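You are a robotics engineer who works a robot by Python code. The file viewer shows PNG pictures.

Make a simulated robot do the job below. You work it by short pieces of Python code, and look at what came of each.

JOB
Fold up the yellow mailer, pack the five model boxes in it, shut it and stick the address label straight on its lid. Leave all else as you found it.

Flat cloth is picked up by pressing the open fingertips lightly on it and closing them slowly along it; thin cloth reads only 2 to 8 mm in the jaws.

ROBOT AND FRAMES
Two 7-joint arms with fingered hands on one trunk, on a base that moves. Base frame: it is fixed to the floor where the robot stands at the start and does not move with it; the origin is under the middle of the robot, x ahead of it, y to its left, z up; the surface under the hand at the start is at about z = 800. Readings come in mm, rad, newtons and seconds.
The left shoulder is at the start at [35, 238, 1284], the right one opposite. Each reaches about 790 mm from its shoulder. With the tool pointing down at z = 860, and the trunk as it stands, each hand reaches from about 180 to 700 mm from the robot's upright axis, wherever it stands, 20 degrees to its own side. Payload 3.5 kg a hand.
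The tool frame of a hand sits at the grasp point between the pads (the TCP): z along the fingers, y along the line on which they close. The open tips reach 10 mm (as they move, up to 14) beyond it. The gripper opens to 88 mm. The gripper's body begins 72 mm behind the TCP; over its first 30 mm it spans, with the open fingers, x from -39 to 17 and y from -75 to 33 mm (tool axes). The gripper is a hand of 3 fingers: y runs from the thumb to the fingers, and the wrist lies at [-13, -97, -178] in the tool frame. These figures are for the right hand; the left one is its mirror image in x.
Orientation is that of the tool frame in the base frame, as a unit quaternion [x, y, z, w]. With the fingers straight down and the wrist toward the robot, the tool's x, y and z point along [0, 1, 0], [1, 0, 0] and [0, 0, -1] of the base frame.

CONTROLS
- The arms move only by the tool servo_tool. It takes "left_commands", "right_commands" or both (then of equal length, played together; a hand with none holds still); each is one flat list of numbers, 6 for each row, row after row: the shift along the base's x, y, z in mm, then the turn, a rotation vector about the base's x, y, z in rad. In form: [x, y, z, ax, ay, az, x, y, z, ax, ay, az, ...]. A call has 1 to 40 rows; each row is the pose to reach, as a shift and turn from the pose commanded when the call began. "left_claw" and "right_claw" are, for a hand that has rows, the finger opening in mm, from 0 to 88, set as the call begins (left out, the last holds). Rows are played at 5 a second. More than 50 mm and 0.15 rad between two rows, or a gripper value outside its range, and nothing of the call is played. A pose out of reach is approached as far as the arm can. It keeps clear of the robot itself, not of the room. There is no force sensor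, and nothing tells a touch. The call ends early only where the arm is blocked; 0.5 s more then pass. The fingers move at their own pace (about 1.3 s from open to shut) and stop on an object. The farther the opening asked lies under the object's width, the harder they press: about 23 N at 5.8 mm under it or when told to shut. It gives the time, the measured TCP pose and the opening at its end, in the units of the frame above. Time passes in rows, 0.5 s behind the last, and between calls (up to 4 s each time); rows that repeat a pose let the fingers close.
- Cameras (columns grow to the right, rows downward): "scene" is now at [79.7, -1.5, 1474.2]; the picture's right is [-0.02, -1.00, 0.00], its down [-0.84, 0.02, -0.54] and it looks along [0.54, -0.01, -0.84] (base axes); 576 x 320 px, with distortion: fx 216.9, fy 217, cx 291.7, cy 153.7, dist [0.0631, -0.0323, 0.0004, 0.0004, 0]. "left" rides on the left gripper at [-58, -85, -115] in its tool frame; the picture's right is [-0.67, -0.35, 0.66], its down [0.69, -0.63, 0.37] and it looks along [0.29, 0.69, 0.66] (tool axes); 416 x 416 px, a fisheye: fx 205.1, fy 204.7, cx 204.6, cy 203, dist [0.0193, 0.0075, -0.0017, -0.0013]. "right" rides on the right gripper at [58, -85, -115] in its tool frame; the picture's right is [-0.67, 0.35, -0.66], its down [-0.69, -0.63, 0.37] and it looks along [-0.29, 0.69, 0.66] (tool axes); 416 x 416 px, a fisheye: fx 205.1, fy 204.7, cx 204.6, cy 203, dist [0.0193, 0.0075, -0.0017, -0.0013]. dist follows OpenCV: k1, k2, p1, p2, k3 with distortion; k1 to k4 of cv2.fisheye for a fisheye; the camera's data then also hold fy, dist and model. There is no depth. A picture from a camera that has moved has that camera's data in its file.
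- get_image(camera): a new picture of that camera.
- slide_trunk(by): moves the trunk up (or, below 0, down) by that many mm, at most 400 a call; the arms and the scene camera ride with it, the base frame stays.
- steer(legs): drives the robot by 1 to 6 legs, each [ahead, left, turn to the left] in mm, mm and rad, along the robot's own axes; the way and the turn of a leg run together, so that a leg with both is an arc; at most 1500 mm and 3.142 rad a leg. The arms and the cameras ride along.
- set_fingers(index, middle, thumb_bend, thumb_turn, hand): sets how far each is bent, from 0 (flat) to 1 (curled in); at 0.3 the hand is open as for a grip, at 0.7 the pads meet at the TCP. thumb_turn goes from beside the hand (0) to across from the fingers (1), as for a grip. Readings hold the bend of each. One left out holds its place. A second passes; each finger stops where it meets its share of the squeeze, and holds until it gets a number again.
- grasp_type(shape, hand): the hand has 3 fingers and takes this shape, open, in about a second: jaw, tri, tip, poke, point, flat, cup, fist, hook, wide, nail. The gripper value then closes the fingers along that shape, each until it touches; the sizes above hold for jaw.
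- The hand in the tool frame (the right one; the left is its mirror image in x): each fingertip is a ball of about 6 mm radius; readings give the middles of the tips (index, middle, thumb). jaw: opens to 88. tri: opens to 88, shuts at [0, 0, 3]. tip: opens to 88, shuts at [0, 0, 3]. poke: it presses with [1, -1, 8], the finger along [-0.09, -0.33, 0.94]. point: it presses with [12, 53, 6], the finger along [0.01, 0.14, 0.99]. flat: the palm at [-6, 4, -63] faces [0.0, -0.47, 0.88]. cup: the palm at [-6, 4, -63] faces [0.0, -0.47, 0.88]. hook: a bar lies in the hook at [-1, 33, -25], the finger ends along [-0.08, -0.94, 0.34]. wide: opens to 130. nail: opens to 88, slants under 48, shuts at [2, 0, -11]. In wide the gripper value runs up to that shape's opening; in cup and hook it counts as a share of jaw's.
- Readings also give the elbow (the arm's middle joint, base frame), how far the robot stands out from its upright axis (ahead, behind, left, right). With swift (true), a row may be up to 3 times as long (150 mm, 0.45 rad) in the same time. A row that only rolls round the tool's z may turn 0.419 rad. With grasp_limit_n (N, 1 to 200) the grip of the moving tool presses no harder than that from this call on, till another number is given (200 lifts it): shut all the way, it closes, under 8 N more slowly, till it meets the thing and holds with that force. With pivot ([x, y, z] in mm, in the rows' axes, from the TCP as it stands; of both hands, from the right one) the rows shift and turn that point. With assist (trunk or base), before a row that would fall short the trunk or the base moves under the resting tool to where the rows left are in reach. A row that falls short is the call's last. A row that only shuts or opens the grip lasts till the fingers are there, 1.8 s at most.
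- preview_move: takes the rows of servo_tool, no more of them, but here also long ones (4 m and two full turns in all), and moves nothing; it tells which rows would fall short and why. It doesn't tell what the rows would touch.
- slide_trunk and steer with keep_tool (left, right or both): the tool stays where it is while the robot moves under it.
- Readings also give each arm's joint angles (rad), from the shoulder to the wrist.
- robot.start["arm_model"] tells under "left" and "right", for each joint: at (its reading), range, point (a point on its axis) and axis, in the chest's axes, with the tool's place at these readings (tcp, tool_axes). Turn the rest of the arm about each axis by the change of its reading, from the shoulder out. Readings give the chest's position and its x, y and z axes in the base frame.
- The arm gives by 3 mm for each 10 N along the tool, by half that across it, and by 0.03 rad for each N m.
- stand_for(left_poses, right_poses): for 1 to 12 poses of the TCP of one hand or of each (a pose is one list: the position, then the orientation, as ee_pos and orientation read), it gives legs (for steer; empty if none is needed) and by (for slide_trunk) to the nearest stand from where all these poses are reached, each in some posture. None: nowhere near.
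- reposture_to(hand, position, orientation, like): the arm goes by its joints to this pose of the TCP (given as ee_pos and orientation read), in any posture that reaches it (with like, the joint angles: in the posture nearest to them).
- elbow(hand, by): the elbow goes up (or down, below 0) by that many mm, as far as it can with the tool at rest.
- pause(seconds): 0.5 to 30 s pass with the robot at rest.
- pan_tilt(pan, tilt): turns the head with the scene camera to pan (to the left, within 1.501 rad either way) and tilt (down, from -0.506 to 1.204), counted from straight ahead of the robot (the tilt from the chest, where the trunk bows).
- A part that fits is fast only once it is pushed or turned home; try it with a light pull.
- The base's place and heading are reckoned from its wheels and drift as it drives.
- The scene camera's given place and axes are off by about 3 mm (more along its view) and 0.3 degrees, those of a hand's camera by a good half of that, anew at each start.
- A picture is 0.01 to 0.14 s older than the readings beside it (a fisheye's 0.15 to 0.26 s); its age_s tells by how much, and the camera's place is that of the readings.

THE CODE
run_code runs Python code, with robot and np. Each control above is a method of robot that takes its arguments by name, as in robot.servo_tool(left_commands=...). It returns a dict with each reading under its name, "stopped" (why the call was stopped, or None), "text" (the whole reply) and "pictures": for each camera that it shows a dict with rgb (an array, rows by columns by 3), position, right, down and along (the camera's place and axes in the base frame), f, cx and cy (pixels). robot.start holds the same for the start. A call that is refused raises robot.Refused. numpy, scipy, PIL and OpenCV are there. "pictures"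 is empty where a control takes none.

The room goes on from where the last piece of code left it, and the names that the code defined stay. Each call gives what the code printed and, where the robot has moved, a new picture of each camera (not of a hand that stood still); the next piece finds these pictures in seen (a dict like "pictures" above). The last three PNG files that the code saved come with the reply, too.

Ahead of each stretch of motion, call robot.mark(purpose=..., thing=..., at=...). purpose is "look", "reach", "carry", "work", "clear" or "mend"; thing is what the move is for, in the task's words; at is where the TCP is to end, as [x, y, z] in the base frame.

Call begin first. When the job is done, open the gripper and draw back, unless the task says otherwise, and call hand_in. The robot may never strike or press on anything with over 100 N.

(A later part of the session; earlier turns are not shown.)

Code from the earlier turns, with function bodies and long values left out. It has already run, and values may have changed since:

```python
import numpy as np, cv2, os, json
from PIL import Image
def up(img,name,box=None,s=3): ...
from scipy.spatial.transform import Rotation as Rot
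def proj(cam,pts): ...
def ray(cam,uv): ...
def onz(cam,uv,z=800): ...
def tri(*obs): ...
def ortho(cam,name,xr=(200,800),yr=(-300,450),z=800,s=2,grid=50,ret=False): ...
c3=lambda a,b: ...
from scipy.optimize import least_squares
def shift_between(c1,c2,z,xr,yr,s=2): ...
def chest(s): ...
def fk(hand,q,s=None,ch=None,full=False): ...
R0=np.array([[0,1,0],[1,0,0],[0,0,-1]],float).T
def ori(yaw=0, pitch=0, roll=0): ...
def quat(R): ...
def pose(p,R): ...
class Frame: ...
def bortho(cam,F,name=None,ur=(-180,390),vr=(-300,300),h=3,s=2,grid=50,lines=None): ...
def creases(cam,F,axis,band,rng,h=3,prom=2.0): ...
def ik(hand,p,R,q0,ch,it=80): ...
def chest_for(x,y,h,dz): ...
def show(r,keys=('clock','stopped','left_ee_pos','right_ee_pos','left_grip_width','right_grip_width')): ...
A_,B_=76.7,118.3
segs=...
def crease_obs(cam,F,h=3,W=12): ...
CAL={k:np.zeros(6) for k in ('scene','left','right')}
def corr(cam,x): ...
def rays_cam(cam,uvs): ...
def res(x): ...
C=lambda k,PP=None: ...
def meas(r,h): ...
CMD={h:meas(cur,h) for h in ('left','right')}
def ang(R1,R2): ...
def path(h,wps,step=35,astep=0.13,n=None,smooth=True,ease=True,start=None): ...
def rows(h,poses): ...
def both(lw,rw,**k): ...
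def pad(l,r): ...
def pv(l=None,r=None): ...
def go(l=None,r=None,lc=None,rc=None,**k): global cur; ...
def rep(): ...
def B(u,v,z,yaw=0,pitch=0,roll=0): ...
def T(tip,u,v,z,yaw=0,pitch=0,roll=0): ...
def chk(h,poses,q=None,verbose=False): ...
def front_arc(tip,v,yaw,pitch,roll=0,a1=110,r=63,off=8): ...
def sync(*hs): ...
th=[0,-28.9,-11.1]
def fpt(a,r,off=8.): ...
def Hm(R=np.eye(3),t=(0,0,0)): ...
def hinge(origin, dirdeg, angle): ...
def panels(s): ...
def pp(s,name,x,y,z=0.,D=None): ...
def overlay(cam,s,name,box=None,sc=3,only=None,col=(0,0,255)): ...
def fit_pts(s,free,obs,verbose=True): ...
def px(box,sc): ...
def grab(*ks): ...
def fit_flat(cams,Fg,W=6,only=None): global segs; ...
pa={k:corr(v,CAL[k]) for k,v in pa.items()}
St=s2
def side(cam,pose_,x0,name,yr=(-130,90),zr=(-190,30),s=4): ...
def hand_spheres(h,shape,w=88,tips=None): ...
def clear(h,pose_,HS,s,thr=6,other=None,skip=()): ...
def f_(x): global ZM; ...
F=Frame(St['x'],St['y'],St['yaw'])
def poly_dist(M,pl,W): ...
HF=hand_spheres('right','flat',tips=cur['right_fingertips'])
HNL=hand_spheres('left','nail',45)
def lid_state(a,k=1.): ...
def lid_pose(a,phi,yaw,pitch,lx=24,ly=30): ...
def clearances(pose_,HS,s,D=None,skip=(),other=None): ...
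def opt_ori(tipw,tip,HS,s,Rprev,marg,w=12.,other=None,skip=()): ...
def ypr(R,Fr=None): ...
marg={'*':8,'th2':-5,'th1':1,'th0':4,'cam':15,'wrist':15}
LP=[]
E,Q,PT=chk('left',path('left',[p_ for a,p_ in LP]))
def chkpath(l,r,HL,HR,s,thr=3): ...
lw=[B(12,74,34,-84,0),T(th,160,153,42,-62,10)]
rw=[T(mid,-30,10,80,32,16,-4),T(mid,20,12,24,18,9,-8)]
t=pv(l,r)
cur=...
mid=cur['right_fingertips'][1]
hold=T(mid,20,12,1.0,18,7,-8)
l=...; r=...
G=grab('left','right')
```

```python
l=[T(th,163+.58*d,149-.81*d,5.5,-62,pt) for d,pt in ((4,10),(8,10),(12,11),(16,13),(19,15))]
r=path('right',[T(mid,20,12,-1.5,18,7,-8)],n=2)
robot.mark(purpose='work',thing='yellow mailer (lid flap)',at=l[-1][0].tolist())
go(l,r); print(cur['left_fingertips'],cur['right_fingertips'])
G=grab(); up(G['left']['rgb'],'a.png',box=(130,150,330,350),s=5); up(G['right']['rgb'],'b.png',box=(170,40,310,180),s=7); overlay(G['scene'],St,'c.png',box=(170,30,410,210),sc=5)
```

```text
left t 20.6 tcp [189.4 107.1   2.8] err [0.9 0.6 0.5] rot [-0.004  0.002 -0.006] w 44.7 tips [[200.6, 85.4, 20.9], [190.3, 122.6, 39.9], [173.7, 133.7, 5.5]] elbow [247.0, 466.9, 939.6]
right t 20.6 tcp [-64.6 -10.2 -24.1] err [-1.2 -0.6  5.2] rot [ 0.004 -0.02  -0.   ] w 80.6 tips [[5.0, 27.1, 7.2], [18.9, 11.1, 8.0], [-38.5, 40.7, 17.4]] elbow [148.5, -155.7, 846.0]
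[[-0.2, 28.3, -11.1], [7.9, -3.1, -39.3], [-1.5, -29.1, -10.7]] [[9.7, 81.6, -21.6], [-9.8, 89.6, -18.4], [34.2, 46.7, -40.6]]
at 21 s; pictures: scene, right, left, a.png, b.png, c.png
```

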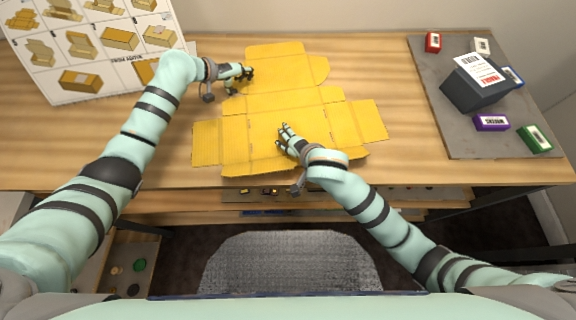

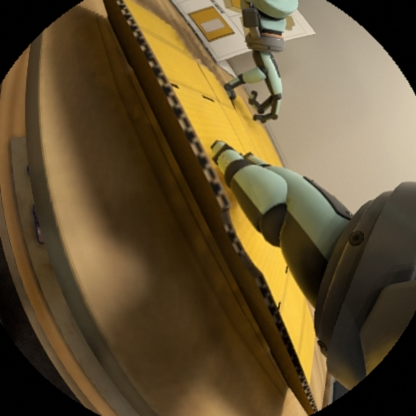

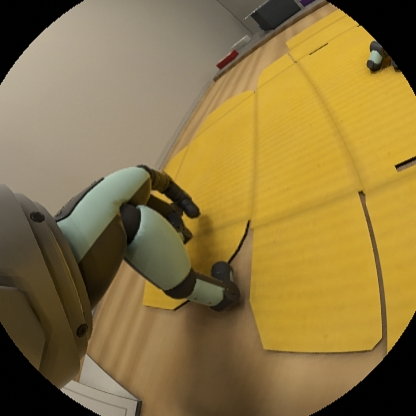

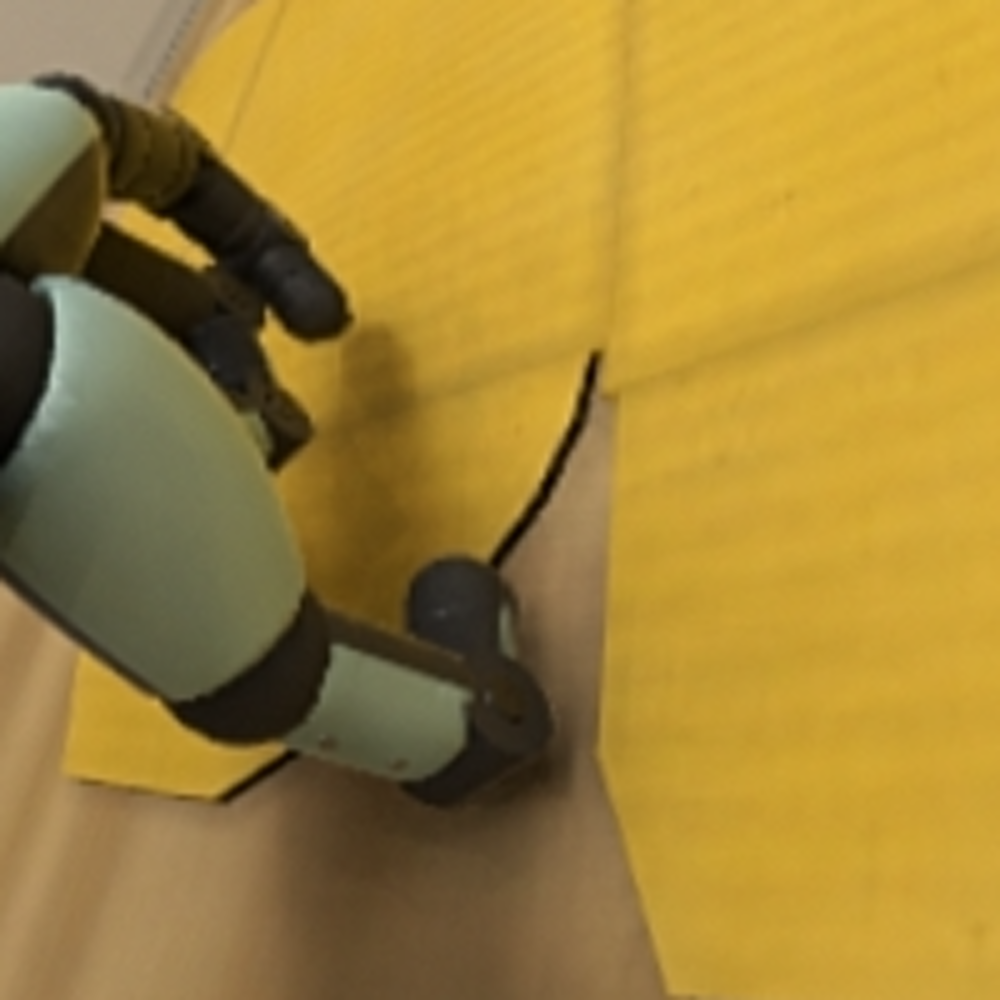

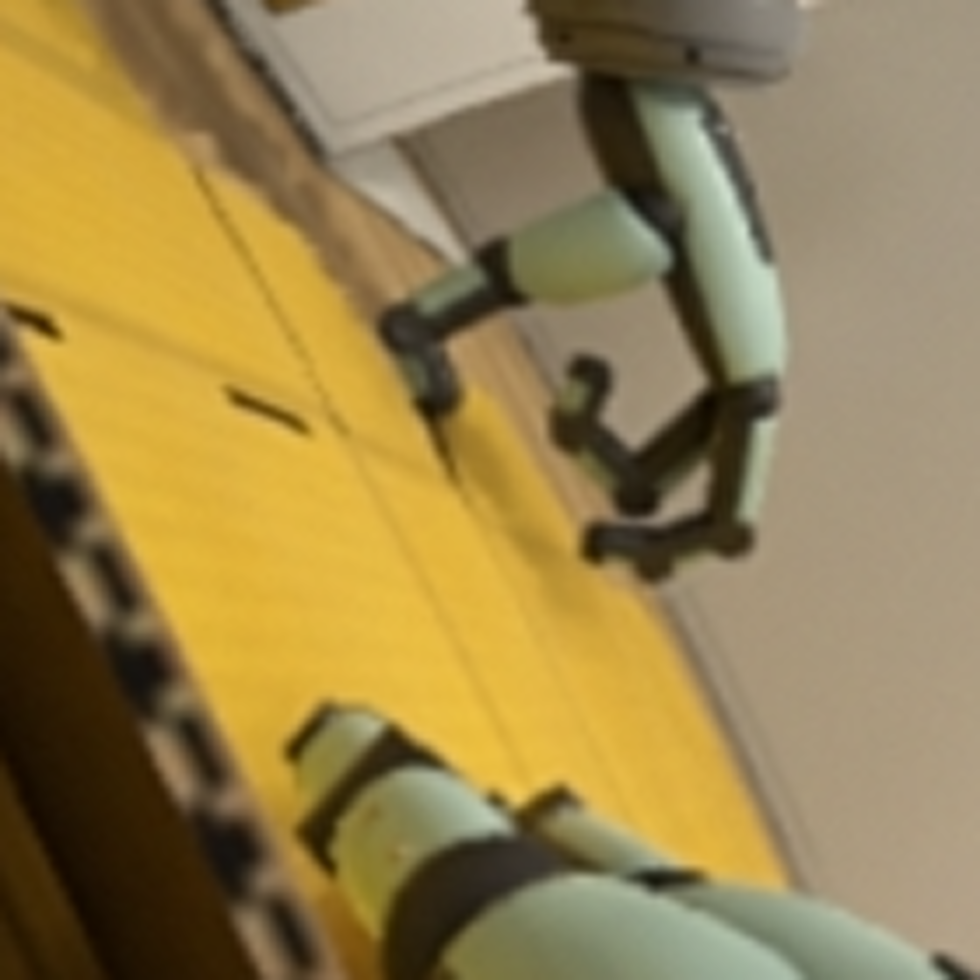

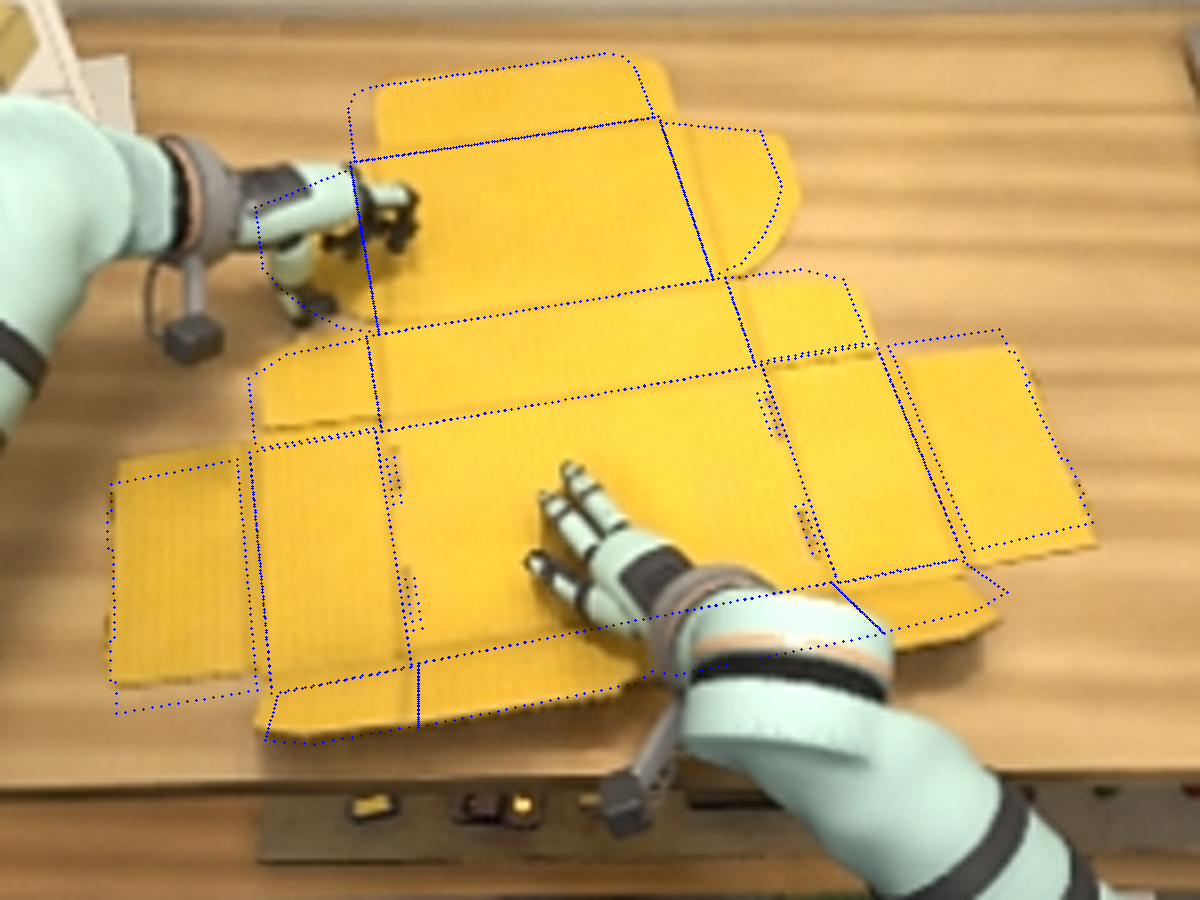

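```python
def avg(k,n=6):
    ps=[robot.get_image(camera=k)['pictures'][k] for i in range(n)]; c=corr(ps[0],CAL[k]); c['rgb']=np.mean([p_['rgb'] for p_ in ps],0).round().astype(np.uint8); return c
def bright(img,g=.5): return (255*(img/255.)**g).astype(np.uint8)
cl=avg('left'); cr=avg('right')
up(bright(cl['rgb']),'a.png',box=(160,180,260,320),s=9)
im=side(cr,meas(cur,'left'),0,None,yr=(-70,70),zr=(-70,15),s=9); Image.fromarray(im).save('b.png')
up(bright(pa['left']['rgb']),'c.png',box=(120,20,250,100),s=10)
```

```text
at 21 s; pictures: a.png, b.png, c.png
```

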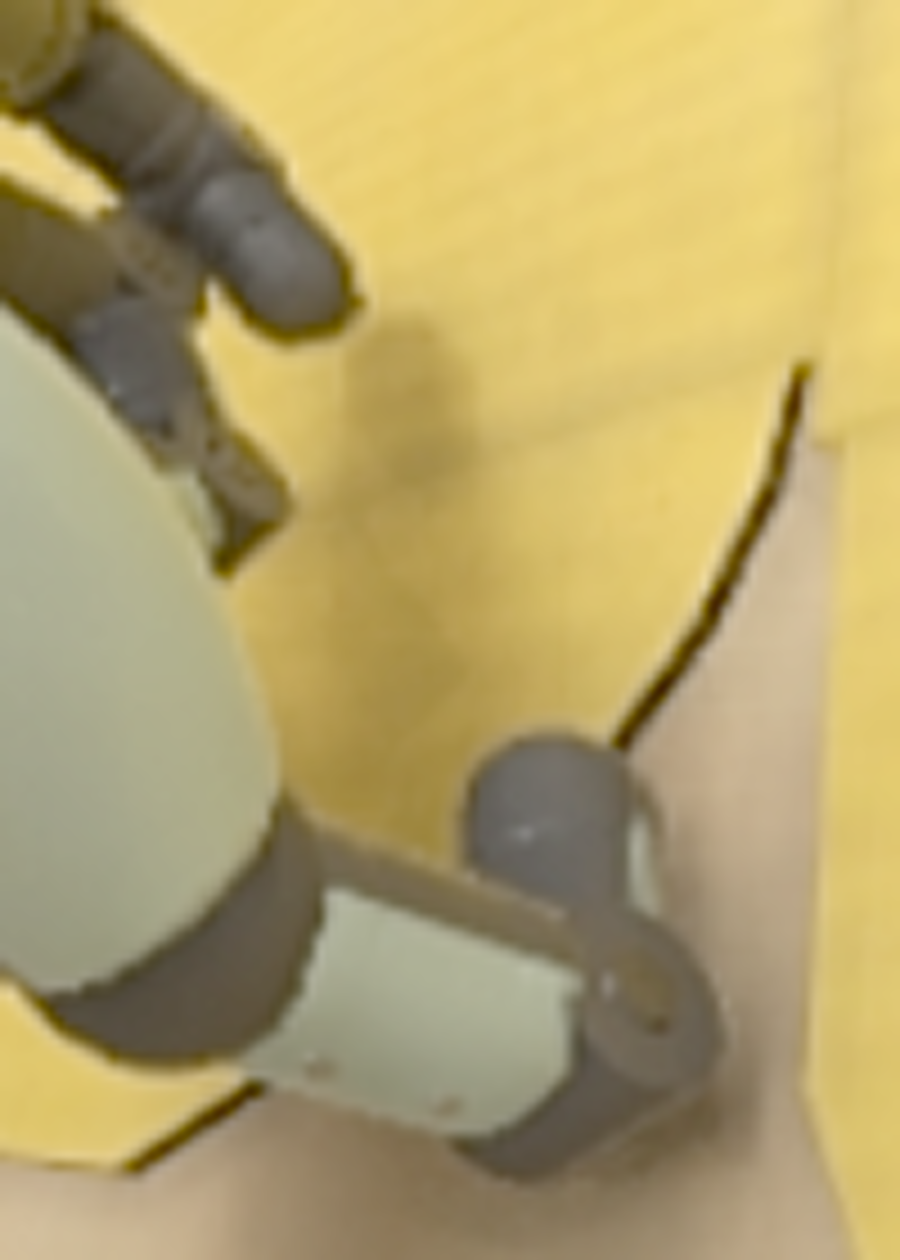

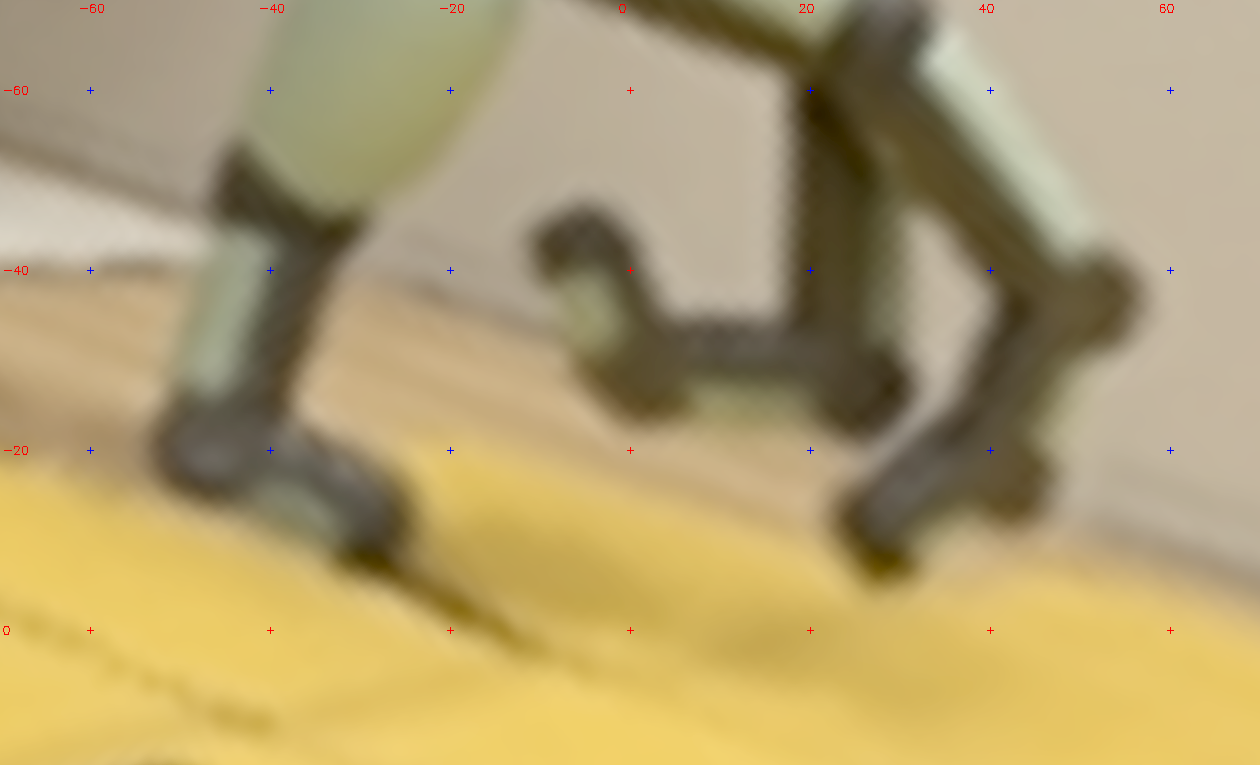

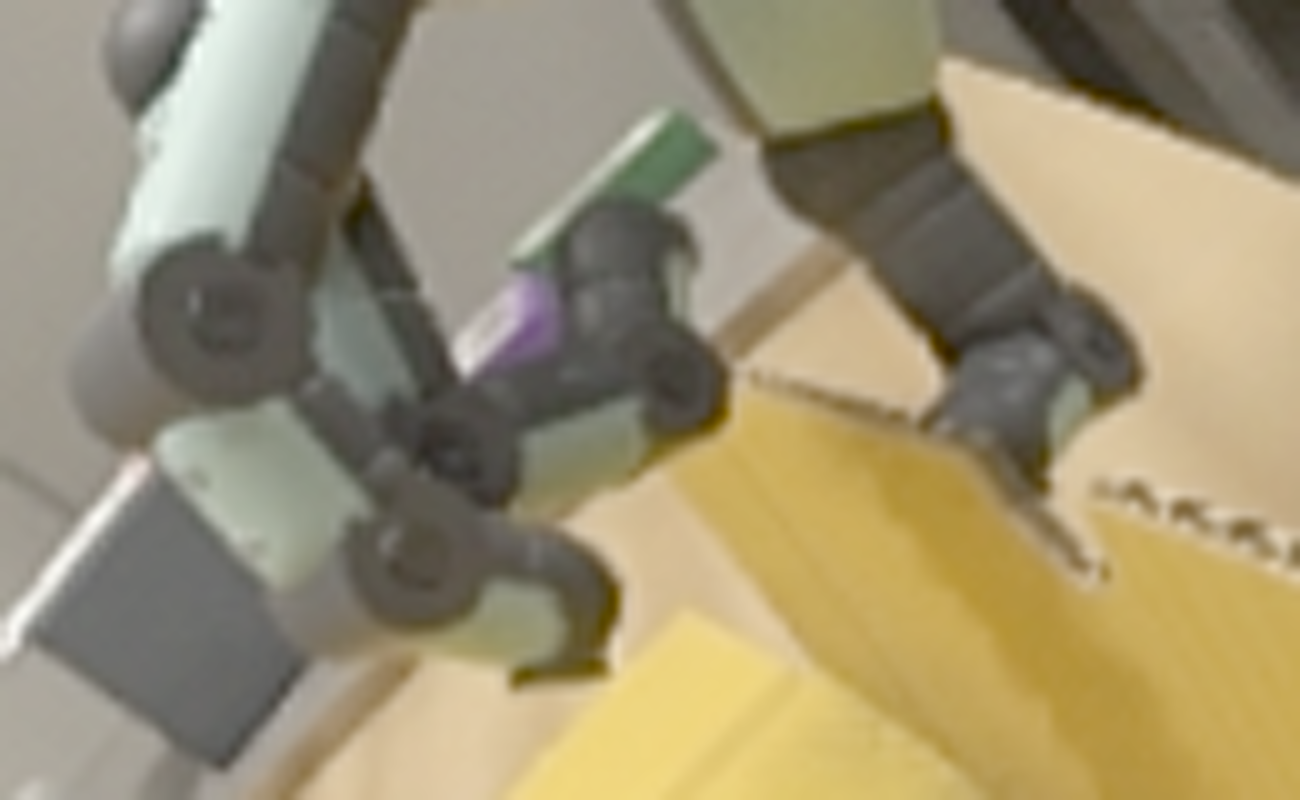

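```python
segs_all=list(segs)
segs=[s_ for s_ in segs_all if not (s_[0]=='u' and s_[1]<0) and not (s_[0]=='v' and s_[2]==-140)]
Fg=fit_flat([G['scene'],G['left']],Frame(470,155,13.6))
St.update(x=Fg.o[0],y=Fg.o[1],yaw=Fg.yaw); F=Fg
overlay(G['scene'],St,'a.png',box=(170,30,410,210),sc=5)
rep()
ixF=[9.4,80.8,-20.3]; HF=hand_spheres('right','flat',tips=cur['right_fingertips'])
def on_front(a,r=60,off=7.5):
    c,s_=np.cos(np.radians(a)),np.sin(np.radians(a)); return -A_-r*c+off*s_,1.5+r*s_+off*c
u,z=on_front(41)
rw=[T(ixF,0,22,30,24,7,-8),T(ixF,-70,12,62,55,5,-6),T(ixF,u-1,5,z+10,72,5,-5)]
lw=[T(th,171,146,8,-66,18),T(th,177,166,12,-85,32)]
l,r=both(lw,rw); chkpath(l,r,HNL,HF,St,thr=2)
r2=[T(ixF,on_front(a)[0],5,on_front(a)[1]-dz,72,5,-5) for a,dz in ((38,0),(28,0),(18,0),(9,0),(3,0),(0,3))]
pv(l,r+r2)
```

```text
flat fit [469.13 153.95  13.52] 73 0.25
left t 20.6 tcp [183.5 117.3   2.8] err [0.9 0.7 0.5] rot [-0.005  0.002 -0.006] w 44.7 tips [[195.9, 96.3, 20.9], [183.6, 132.8, 39.9], [166.4, 143.1, 5.5]] elbow [247.0, 466.9, 939.6]
right t 20.6 tcp [-63.7 -13.7 -24.1] err [-1.1 -0.6  5.2] rot [ 0.005 -0.02  -0.   ] w 80.6 tips [[3.7, 27.4, 7.2], [18.6, 12.1, 8.0], [-40.4, 38.5, 17.4]] elbow [148.5, -155.7, 846.0]
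  row 1 L {'th2-fL+': -1.7, 'th2-table': -0.3, 'th1-table': 2.0} R {}
  row 2 L {'th2-fL+': -1.0, 'th2-table': 0.9} R {}
  row 3 L {'th2-fL+': -0.2, 'th2-table': 1.9} R {}
  row 4 L {'th2-fL+': 0.7} R {}
preview: every row is in reach
left fingertips at the last pose, as now bent (base frame): [[619.0, 310.0, 842.0], [613.0, 352.0, 850.0], [603.0, 356.0, 811.0]]
right fingertips at the last pose, as now bent (base frame): [[334.0, 126.0, 808.0], [355.0, 134.0, 807.0], [306.0, 93.0, 821.0]]
at 21 s; pictures: scene, a.png
```

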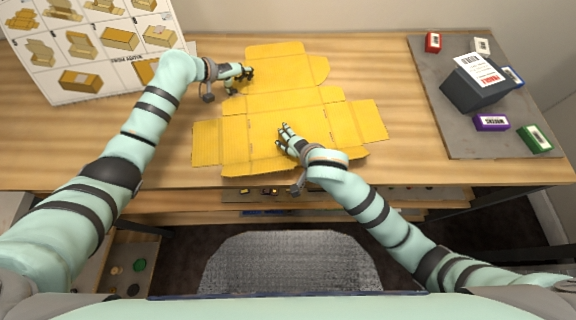

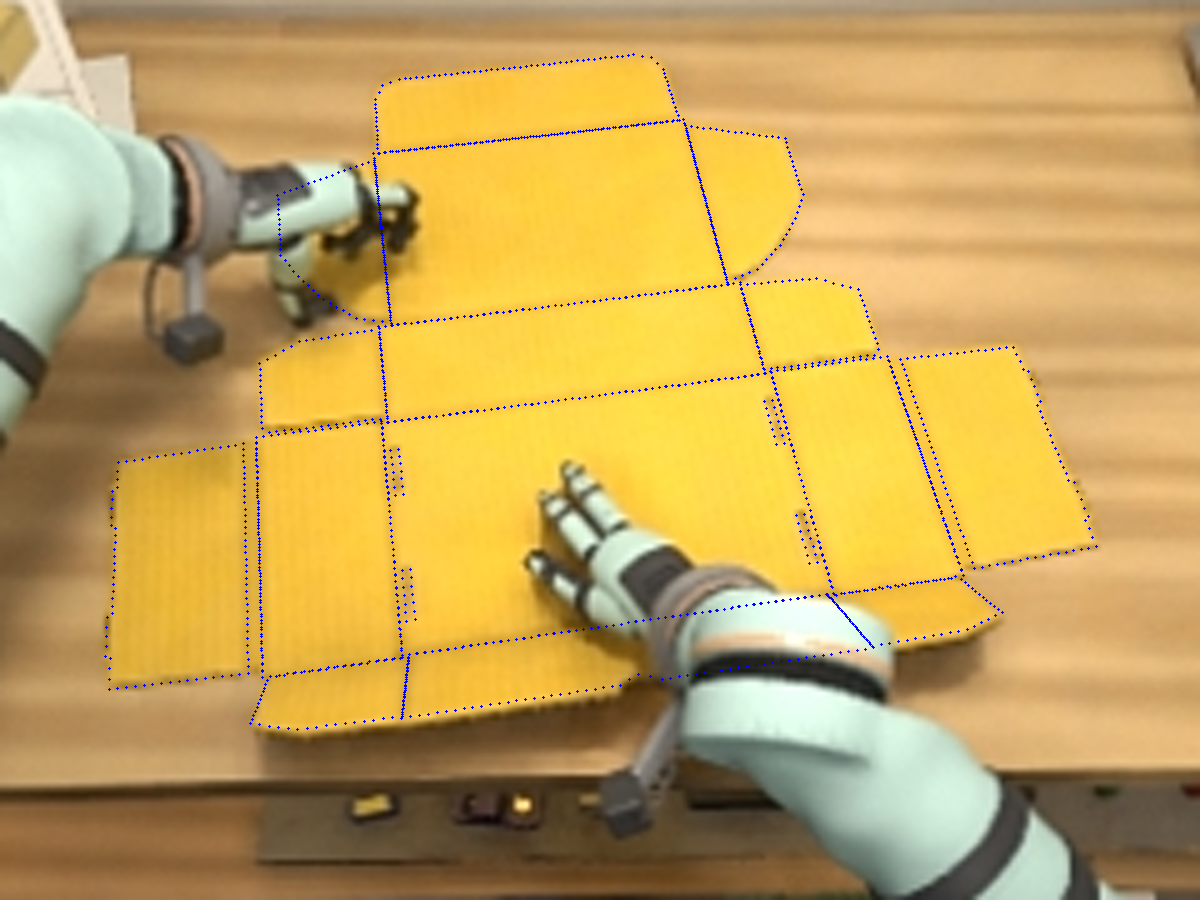

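```python
tip0=F.l(CMD['left'][0]+CMD['left'][1]@np.array(th)); y0,p0_,_=ypr(CMD['left'][1]); print(tip0,y0,p0_)
dn=np.array([.726,-.688,0])
l=[T(th,*(tip0+dn*d+[0,0,dz]),y0,p0_+dp) for d,dz,dp in ((.8,1.2,4),(1.4,3,9),(2.0,5.5,15),(2.6,8.5,21),(3.2,11.5,27))]
robot.mark(purpose='work',thing='yellow mailer (lid flap)',at=l[-1][0].tolist())
go(l,None); print(cur['left_fingertips'])
G=grab(); up(bright(G['left']['rgb'],.7),'a.png',box=(130,150,330,350),s=5); up(bright(G['right']['rgb'],.7),'b.png',box=(170,40,310,180),s=7); overlay(G['scene'],St,'c.png',box=(170,30,410,210),sc=5)
```

```text
[166.69030844 142.97125526   5.5       ] -59.0 15.0
left t 22.1 tcp [184.9 115.8  28.5] err [ 1.  -0.2  0.4] rot [-0.006 -0.001 -0.004] w 44.2 tips [[191.6, 104.2, 55.8], [177.0, 144.6, 55.4], [169.8, 140.6, 17.5]] elbow [209.5, 445.8, 902.6]
right t 22.1 tcp [-61.5 -12.7 -22.9] err [1.1 0.4 6.4] rot [ 0.011 -0.028 -0.002] w 0.2 tips [[4.0, 27.9, 7.2], [20.4, 13.3, 7.1], [-38.5, 39.3, 19.1]] elbow [146.5, -156.1, 847.1]
[[-0.2, 28.3, -11.1], [7.9, -3.1, -39.3], [-0.3, -28.8, -11.4]]
at 22 s; pictures: scene, right, left, a.png, b.png, c.png
```

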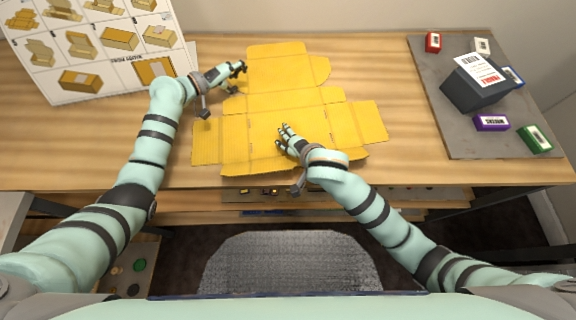

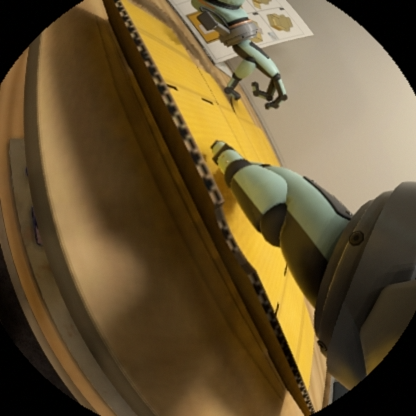

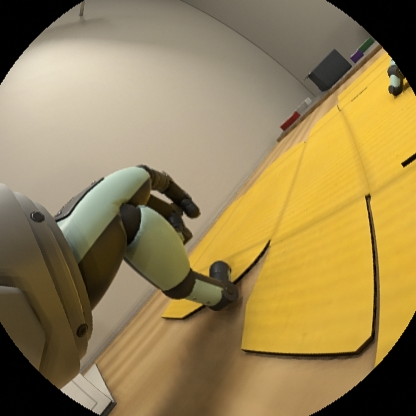

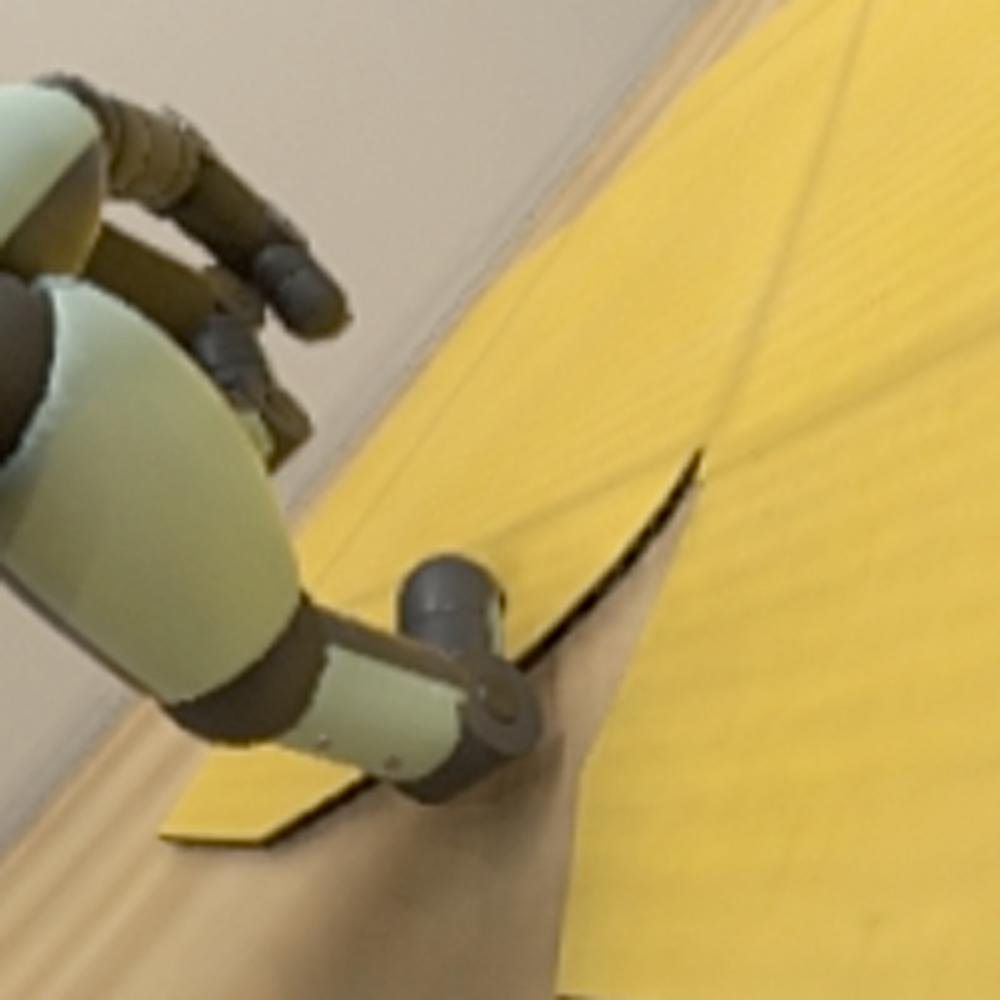

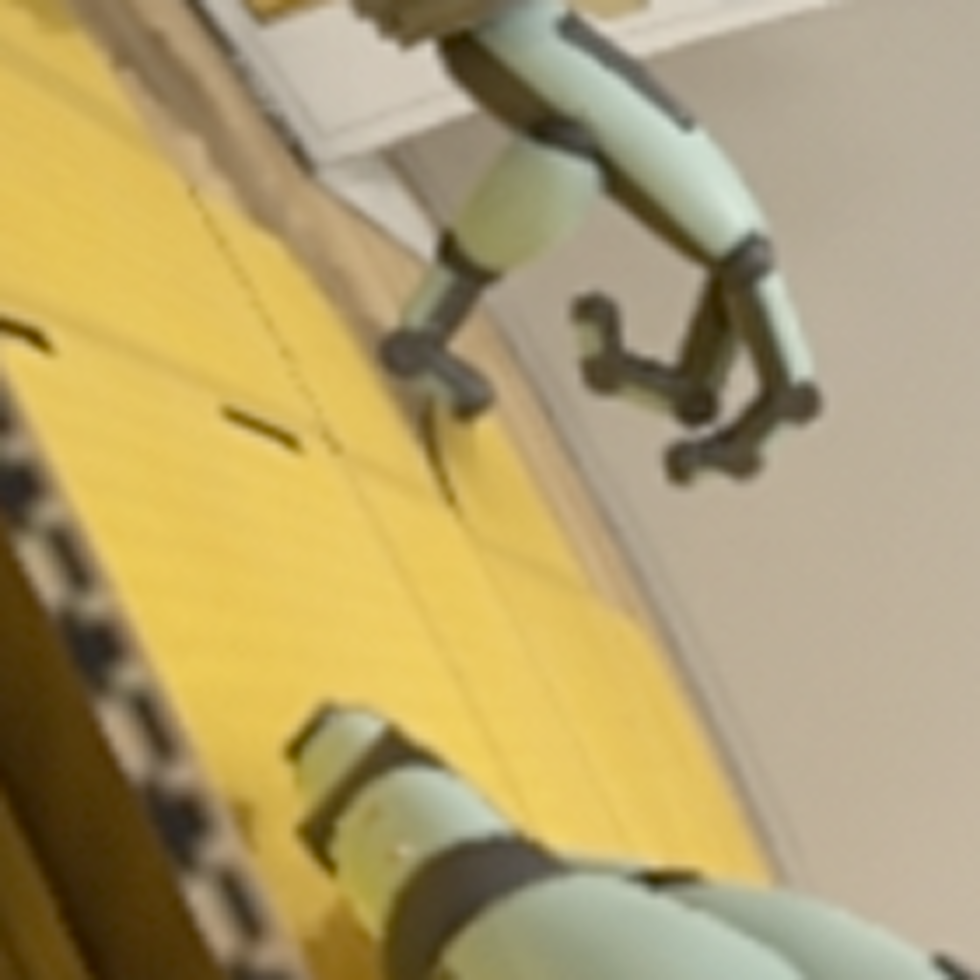

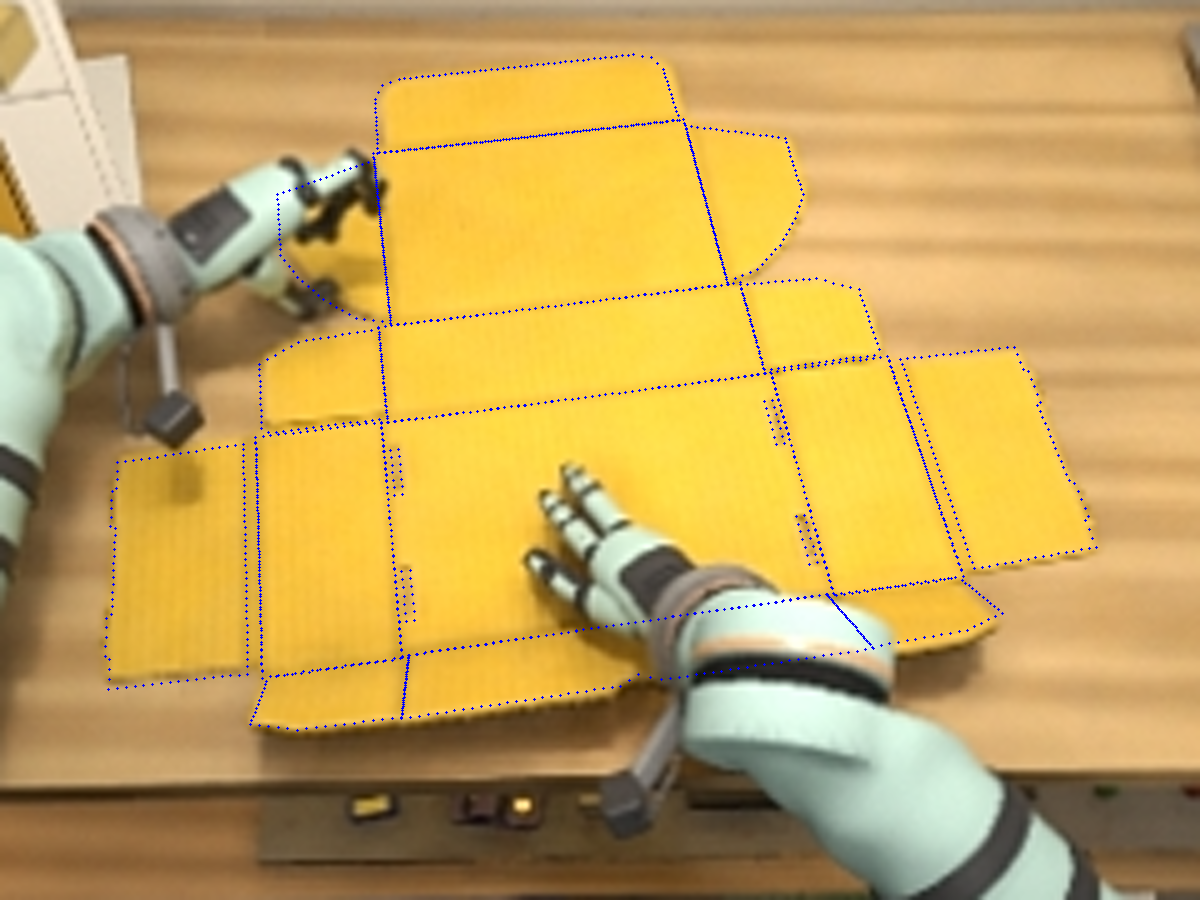

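```python
Fg=fit_flat([G['scene'],G['left']],Frame(469,154,12.9)); St.update(x=Fg.o[0],y=Fg.o[1],yaw=Fg.yaw); F=Fg
u,z=on_front(41)
rw=[T(ixF,0,22,30,24,7,-8),T(ixF,-70,12,62,55,5,-6),T(ixF,u-1,5,z+10,72,5,-5)]
lw=[T(th,171,156,17,-70,38),T(th,178,168,13,-85,33)]
l,r=both(lw,rw); chkpath(l,r,HNL,HF,St,thr=2)
r2=[T(ixF,on_front(a)[0],5,on_front(a)[1]-dz,72,5,-5) for a,dz in ((36,0),(26,0),(16,0),(8,0),(2,0),(0,4))]
robot.mark(purpose='reach',thing='yellow mailer (front wall)',at=r[-1][0].tolist())
go(l,r)
robot.mark(purpose='work',thing='yellow mailer (front wall)',at=r2[-1][0].tolist())
go(None,r2)
G=grab(); up(bright(G['left']['rgb'],.7),'a.png',s=3); overlay(G['scene'],St,'c.png',box=(170,30,410,210),sc=5)
```

```text
flat fit [469.29 154.06  12.6 ] 61 0.26
left t 25.0 tcp [182.3 136.4  18.3] err [ 1.6 -1.5 -1.1] rot [-0.003  0.    -0.003] w 44.2 tips [[183.5, 118.8, 43.1], [188.1, 161.0, 49.5], [179.4, 166.6, 12.1]] elbow [300.8, 443.3, 993.5]
right t 25.0 tcp [-131.7  -74.3   30.5] err [-0.5 -0.8  0.3] rot [ 0.001 -0.003 -0.006] w 80.8 tips [[-118.3, 3.4, 57.5], [-97.8, 6.6, 54.6], [-154.3, -21.6, 71.8]] elbow [187.3, -281.3, 904.8]
left t 26.7 tcp [182.  136.4  18.5] err [ 1.3 -1.4 -0.9] rot [-0.005  0.    -0.004] w 44.2 tips [[183.2, 118.9, 43.3], [187.8, 161.2, 49.7], [179.1, 166.6, 12.2]] elbow [299.4, 445.1, 993.7]
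right t 26.7 tcp [-150.3  -75.   -18.6] err [-0.4 -1.5  2.7] rot [ 0.009 -0.003 -0.007] w 0.3 tips [[-137.4, 2.2, 8.1], [-116.5, 5.9, 7.7], [-172.8, -22.6, 23.2]] elbow [141.9, -281.2, 885.6]
at 27 s; pictures: scene, right, left, a.png, c.png
```

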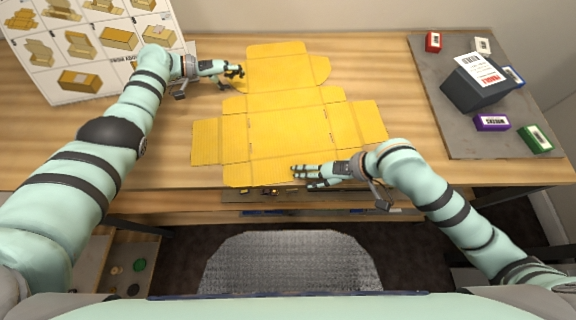

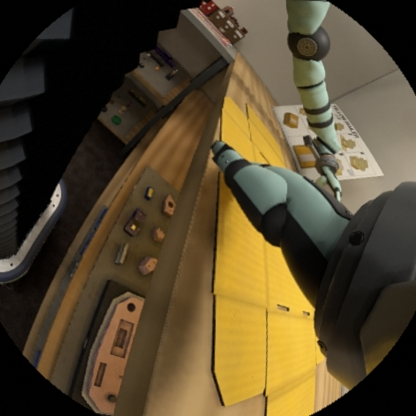

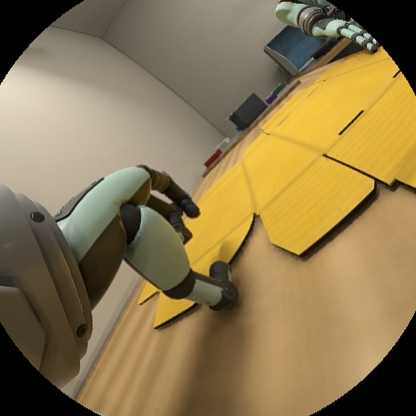

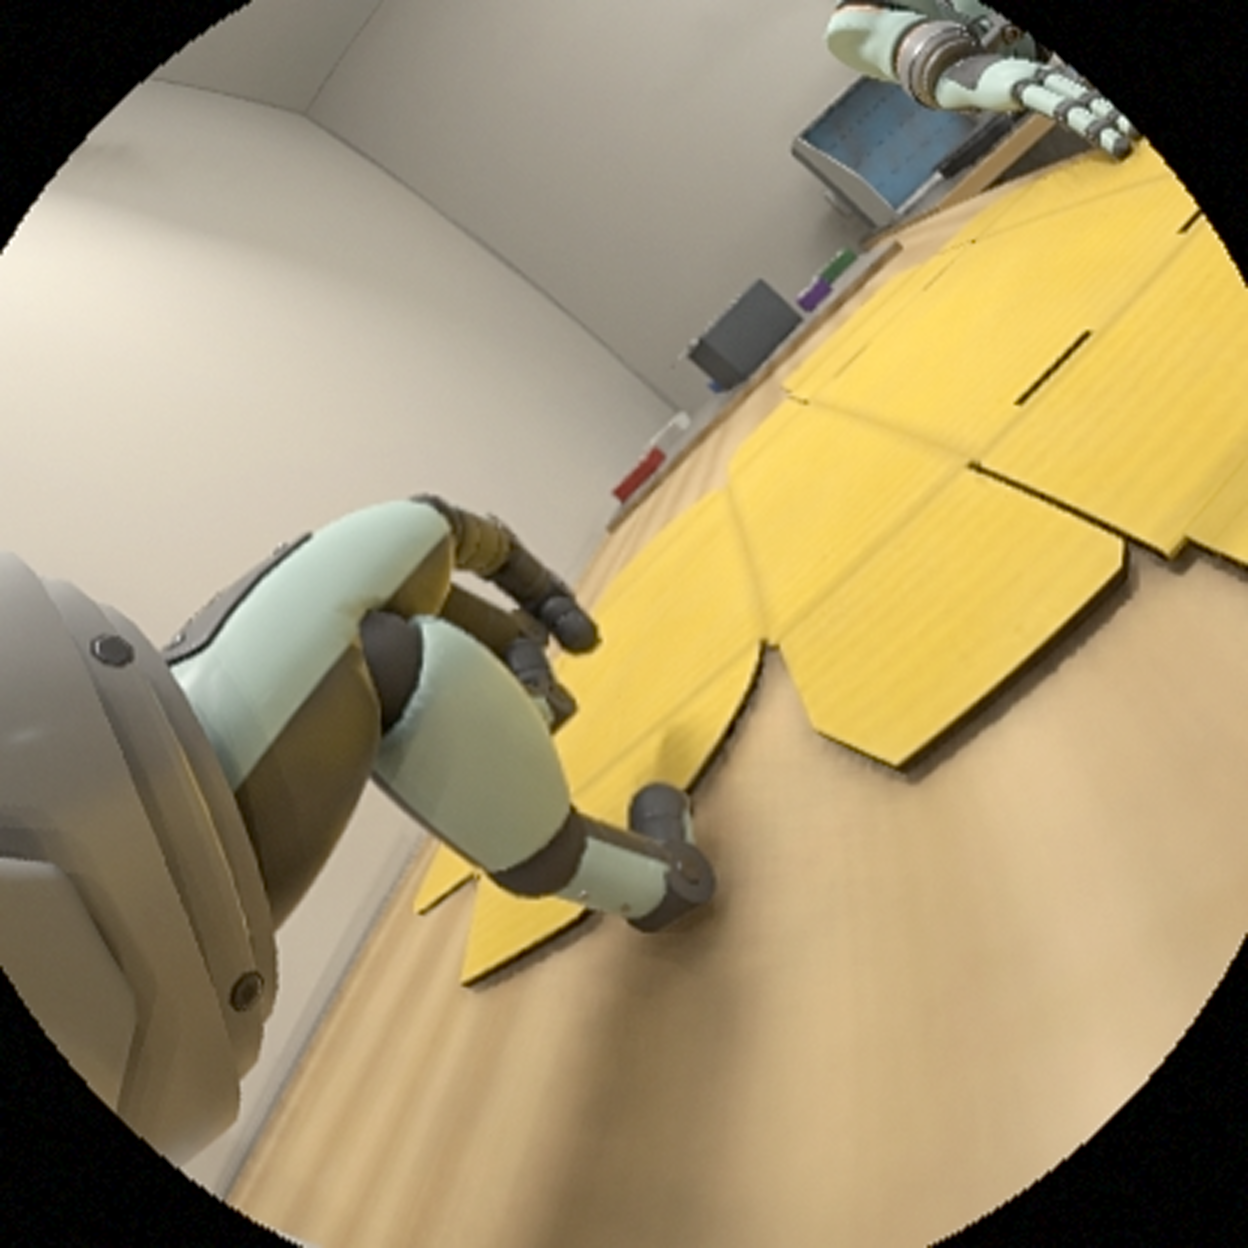

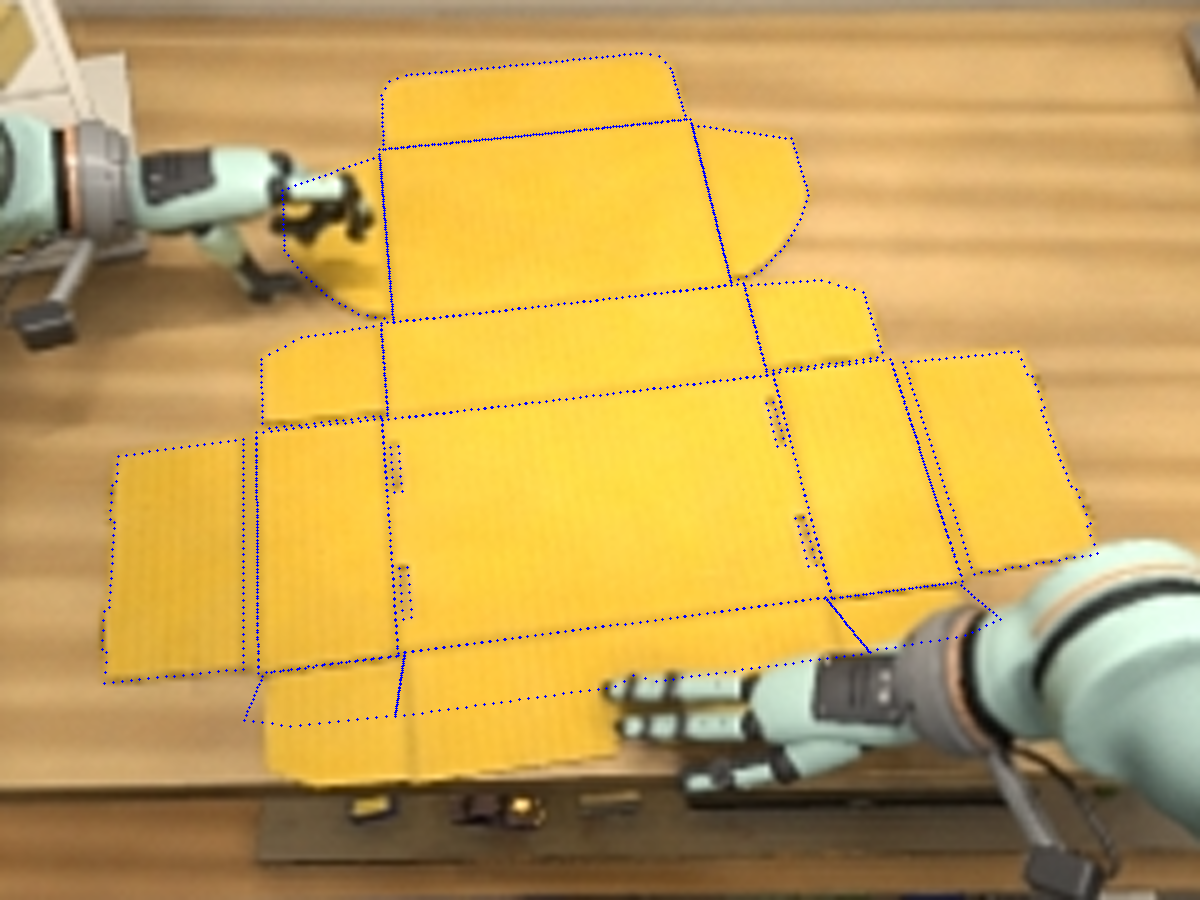

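```python
St['front']=0; p1=px((0,0),3); p5=px((170,30),5)
L_=G['left']; S_=G['scene']
obs=[(L_,p1(900,768),'eBL',73,-55,1.5),(L_,p1(818,731),'eBL',49,-68.5,1.5),(L_,p1(1120,568),'eBL',73,-7,1.5),(L_,p1(463,984),'fL',65,-121,1.5),(L_,p1(765,641),'fL',0,-2,1.5),(L_,p1(1170,551),'oL',73,-77.5,1.5),(L_,p1(1054,368),'base',40.7,112.1,1.5),(S_,p5(105,682),'iL',70.5,71.5,1.5),(S_,p5(1021,350),'iR',70.5,71.5,1.5),(S_,p5(793,139),'fR',65,121,1.5),(S_,p5(411,780),'front',73.3,-114.7,1.5)]
s3=fit_pts(St,['x','y','yaw','ry','back','lid','oL'],obs); s3['front']=s3['ry']
for n,x,y in (('back',0,114),('back',73,114),('fL',40,-27),('fL',65,-121),('tuck',70,84),('iL',70,-71)): print(n,(pp(s3,n,x,y,-1.5)[2]-800).round(1))
overlay(L_,s3,'a.png',sc=3)
```

```text
{'x': 469.2, 'y': 151.2, 'yaw': 12.5, 'ry': 0.1, 'back': -0.6, 'lid': 1.2, 'oL': -0.6} res px [0.1 1.6 1.4 0.3 1.3 1.5 0.5 0.9 0.6 0.8 1.3]
back -0.1
back -0.9
fL -0.7
fL 0.1
tuck 1.0
iL -1.7
at 27 s; pictures: a.png
```

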